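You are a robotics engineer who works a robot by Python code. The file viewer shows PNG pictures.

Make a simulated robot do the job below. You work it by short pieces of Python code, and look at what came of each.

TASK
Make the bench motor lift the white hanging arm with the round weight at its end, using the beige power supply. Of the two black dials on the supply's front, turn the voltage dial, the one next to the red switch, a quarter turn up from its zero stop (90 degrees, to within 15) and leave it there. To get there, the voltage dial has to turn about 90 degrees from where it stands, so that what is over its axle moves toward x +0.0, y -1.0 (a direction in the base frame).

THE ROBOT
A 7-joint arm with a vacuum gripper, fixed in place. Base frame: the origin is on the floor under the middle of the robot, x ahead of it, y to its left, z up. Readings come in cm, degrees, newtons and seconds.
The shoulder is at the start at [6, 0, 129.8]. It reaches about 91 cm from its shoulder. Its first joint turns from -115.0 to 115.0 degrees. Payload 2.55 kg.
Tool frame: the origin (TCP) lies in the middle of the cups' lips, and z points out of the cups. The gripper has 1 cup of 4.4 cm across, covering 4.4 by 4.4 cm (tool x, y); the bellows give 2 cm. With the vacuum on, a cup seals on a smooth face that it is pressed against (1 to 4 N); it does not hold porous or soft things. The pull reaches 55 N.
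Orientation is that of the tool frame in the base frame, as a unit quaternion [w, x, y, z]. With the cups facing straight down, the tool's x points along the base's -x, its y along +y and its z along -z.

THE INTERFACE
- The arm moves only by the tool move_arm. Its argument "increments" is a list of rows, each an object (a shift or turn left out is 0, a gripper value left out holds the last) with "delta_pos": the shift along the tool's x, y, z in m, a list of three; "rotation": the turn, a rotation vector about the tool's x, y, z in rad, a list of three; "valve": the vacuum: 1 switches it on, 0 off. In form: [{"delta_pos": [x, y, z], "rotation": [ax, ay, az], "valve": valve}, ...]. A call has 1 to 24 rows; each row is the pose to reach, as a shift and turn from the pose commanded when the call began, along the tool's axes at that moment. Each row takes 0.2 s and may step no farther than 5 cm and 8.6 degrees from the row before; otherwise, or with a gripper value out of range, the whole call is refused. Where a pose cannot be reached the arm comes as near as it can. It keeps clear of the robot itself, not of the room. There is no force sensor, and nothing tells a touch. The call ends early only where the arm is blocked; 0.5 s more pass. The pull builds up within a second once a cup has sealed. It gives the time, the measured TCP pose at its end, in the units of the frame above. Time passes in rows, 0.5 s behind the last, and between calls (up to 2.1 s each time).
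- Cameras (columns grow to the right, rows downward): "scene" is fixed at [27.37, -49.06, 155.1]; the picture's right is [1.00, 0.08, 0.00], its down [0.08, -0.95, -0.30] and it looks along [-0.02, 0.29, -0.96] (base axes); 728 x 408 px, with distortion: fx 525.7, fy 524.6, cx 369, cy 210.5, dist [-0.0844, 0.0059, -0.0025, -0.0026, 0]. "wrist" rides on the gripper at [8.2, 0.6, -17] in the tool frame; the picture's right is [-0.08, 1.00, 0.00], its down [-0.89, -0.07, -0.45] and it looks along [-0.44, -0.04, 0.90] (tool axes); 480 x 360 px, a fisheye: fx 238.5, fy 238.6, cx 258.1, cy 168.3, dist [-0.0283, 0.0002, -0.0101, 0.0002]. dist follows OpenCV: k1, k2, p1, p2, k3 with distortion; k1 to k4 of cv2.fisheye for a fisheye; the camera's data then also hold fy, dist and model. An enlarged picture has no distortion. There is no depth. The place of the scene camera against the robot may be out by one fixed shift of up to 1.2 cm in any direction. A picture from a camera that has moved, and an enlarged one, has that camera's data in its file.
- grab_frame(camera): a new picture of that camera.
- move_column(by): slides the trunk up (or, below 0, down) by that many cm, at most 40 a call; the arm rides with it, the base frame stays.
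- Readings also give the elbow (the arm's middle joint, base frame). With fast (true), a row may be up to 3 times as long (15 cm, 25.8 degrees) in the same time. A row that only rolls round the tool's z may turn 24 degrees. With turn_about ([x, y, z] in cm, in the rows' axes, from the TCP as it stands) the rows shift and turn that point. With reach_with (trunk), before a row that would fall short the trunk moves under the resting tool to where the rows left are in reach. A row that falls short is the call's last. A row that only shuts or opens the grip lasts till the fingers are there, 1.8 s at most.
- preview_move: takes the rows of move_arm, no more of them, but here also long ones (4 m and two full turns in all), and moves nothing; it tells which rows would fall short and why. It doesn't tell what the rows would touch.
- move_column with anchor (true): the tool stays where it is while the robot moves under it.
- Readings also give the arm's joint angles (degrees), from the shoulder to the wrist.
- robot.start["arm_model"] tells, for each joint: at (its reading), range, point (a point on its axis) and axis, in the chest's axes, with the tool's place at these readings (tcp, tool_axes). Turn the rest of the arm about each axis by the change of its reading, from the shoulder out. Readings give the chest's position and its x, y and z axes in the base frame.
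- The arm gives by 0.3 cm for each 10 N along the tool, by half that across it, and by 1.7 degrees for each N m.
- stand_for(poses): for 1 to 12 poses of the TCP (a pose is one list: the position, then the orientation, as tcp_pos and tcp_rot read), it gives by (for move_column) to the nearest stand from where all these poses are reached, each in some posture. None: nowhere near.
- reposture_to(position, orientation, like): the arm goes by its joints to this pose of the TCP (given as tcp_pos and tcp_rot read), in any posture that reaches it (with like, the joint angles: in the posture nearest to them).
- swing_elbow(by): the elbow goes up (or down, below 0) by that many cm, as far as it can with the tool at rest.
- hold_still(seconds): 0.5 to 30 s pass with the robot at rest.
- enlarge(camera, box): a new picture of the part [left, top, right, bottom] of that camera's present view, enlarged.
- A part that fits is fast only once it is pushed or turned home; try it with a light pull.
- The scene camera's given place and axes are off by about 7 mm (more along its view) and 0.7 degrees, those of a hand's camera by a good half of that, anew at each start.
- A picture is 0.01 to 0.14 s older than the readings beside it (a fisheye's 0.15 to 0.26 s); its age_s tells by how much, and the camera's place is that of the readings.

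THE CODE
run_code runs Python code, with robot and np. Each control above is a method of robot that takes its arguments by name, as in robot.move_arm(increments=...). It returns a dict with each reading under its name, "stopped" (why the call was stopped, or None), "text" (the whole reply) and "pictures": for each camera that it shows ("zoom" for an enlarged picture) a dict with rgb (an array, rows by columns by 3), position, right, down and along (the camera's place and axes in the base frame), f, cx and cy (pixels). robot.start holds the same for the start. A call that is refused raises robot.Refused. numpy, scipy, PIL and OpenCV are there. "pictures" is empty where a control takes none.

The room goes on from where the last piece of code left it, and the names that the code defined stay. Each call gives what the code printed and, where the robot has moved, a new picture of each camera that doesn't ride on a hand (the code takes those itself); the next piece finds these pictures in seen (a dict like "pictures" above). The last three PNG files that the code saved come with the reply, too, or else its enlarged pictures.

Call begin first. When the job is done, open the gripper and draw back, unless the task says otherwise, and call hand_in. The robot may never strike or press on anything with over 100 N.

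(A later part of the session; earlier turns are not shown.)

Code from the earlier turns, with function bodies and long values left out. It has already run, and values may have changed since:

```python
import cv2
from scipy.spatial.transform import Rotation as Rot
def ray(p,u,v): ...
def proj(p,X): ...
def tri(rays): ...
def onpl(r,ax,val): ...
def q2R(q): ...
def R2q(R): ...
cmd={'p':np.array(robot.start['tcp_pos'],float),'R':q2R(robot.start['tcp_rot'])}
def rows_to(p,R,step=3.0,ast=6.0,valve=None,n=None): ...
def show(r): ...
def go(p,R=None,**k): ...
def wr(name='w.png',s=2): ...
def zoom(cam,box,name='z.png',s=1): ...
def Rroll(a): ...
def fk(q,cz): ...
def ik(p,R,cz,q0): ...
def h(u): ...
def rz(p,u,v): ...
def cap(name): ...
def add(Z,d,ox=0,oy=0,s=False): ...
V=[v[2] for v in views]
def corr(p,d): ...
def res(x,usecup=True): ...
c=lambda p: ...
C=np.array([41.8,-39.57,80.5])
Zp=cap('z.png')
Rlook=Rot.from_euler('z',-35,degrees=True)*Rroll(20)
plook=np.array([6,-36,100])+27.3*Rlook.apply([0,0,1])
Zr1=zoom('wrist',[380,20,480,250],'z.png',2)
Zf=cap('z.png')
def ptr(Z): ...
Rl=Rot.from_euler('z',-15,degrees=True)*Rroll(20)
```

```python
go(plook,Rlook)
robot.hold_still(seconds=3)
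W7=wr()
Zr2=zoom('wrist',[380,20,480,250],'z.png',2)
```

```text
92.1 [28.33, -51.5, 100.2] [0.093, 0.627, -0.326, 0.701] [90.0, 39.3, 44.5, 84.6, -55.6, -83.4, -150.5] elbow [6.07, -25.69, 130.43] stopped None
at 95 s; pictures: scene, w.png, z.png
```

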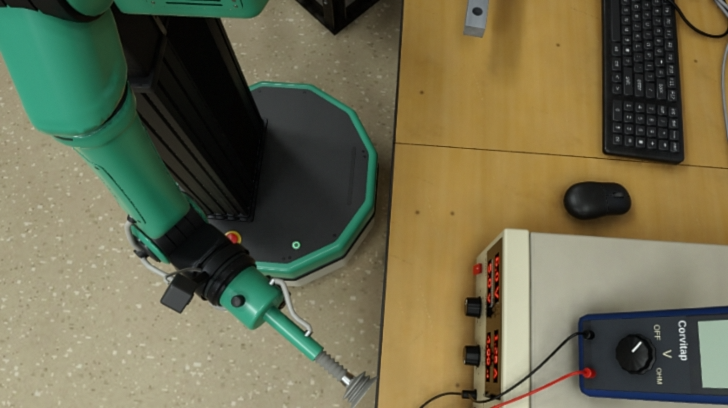

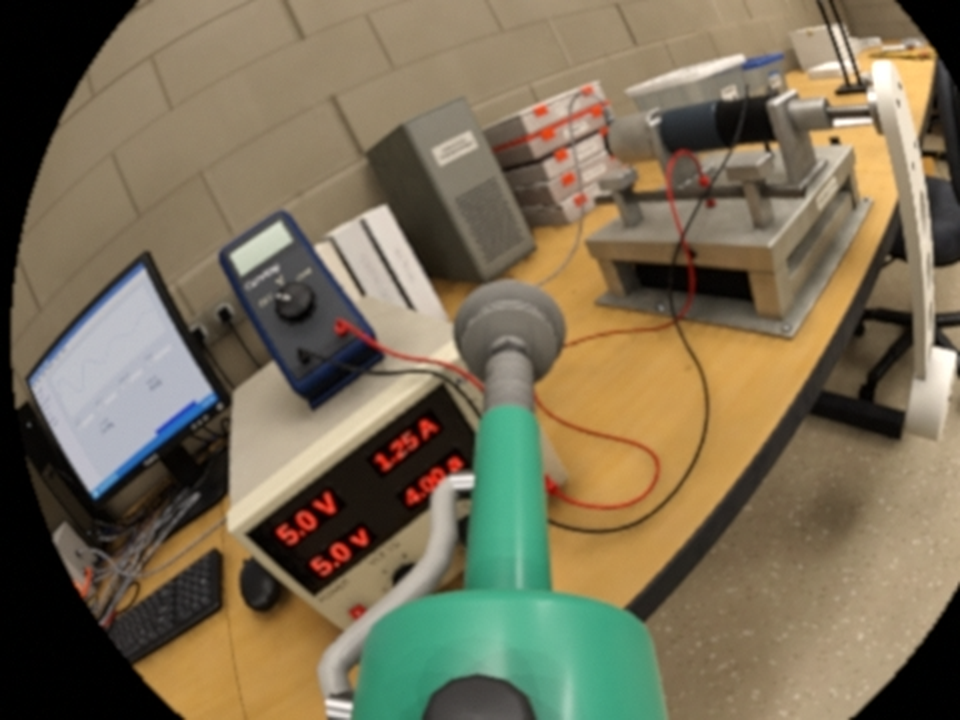

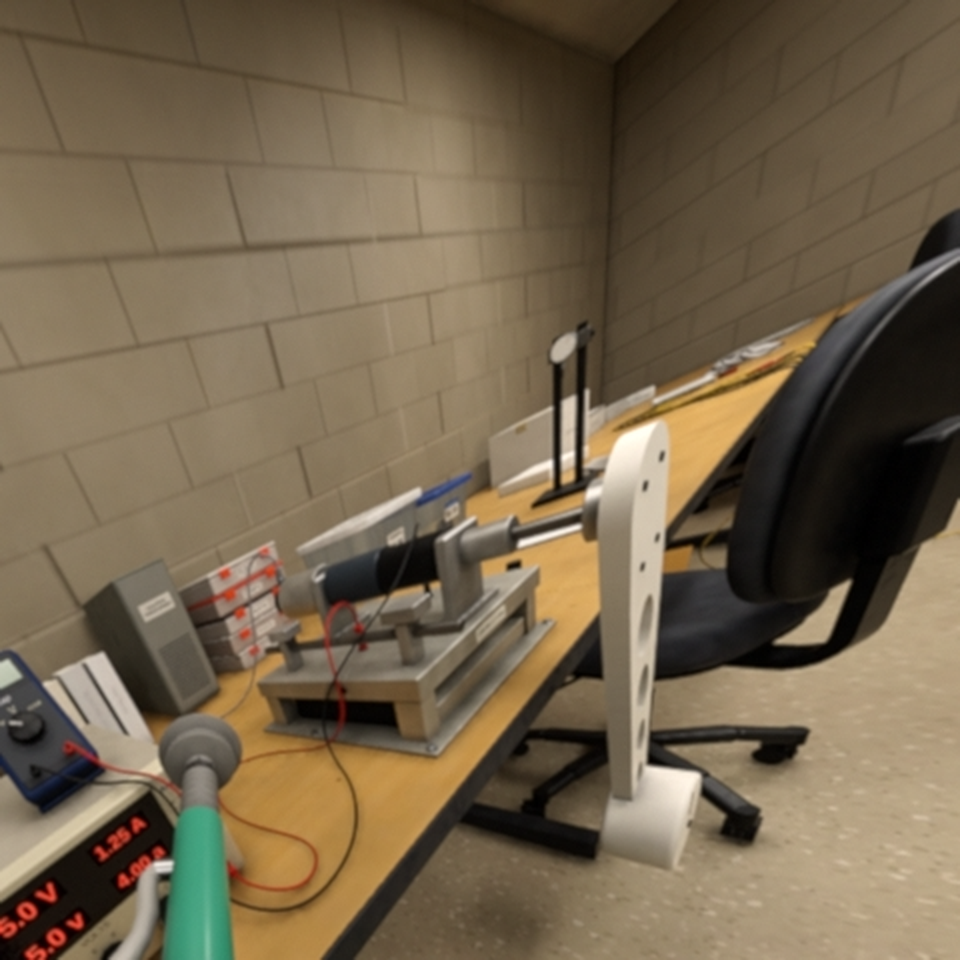

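```python
piv=onpl(rz(c(Zr1),597,505),1,-99);print('pivot',piv)
for Z,uv in [(Zr1,(612,838)),(Zr2,(624,796))]:
    w=onpl(rz(c(Z),*uv),0,piv[0]-1.2);print(w,np.degrees(np.arctan2(piv[1]-w[1],piv[2]-w[2])),np.linalg.norm(w-piv))
robot.hold_still(seconds=8)
Zr3=zoom('wrist',[380,20,480,250],'z.png',1)
print(np.abs(Zr3['rgb'].astype(int)-Zr2['rgb'])[330:450,270:370].mean(),np.abs(Zr1['rgb'].astype(int)-Zr2['rgb'])[330:450,270:370].mean())
go([27,-38,102],Rroll(45),valve=0)
robot.hold_still(seconds=1)
zoom('scene',[420,220,600,408],'z2.png')
W=wr()
```

```text
pivot [ 24.8  -99.    97.48]
[  23.6  -107.34   45.32] 9.084278977783406 52.83617321494811
[  23.6  -111.56   50.85] 15.075097685669894 48.30683699022324
6.359083333333333 28.964472222222224
105.2 [27.16, -37.81, 102.14] [-0.271, 0.654, -0.27, 0.653] [99.1, 40.3, 39.1, 84.7, -98.8, -92.5, -119.3] elbow [2.0, -25.97, 131.54] stopped None
at 106 s; pictures: scene, z.png, z2.png, w.png
```

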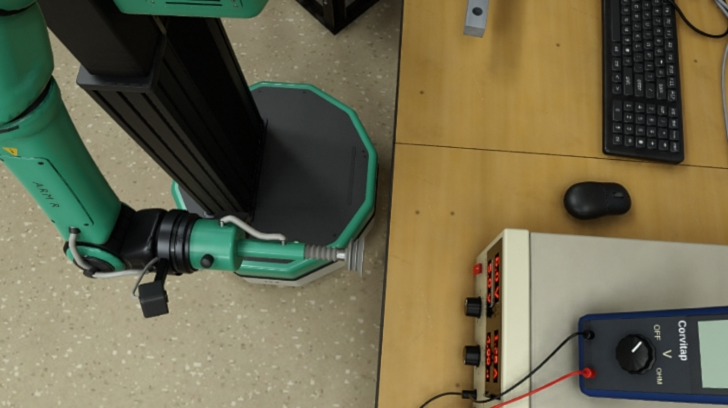

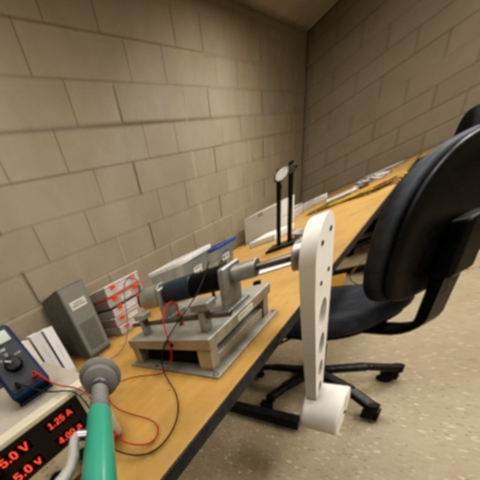

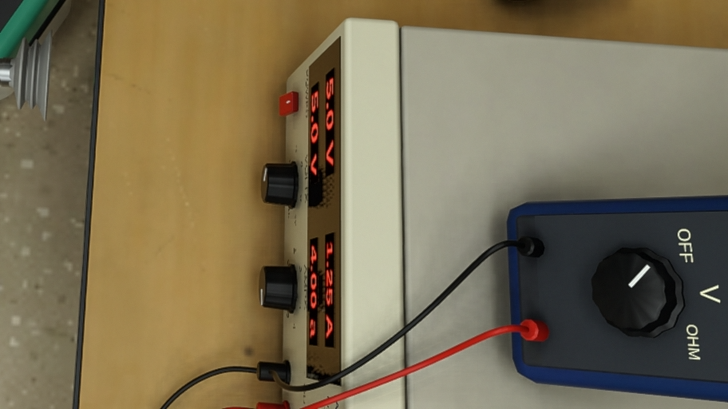

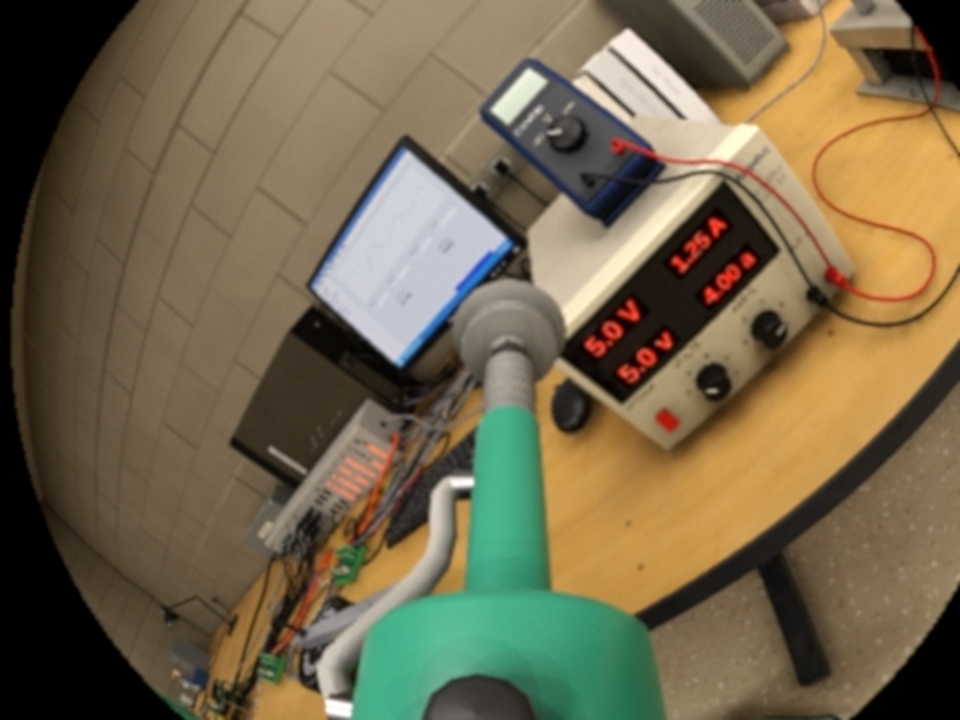

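Request:
hand_in()

```text
Handed in.
```

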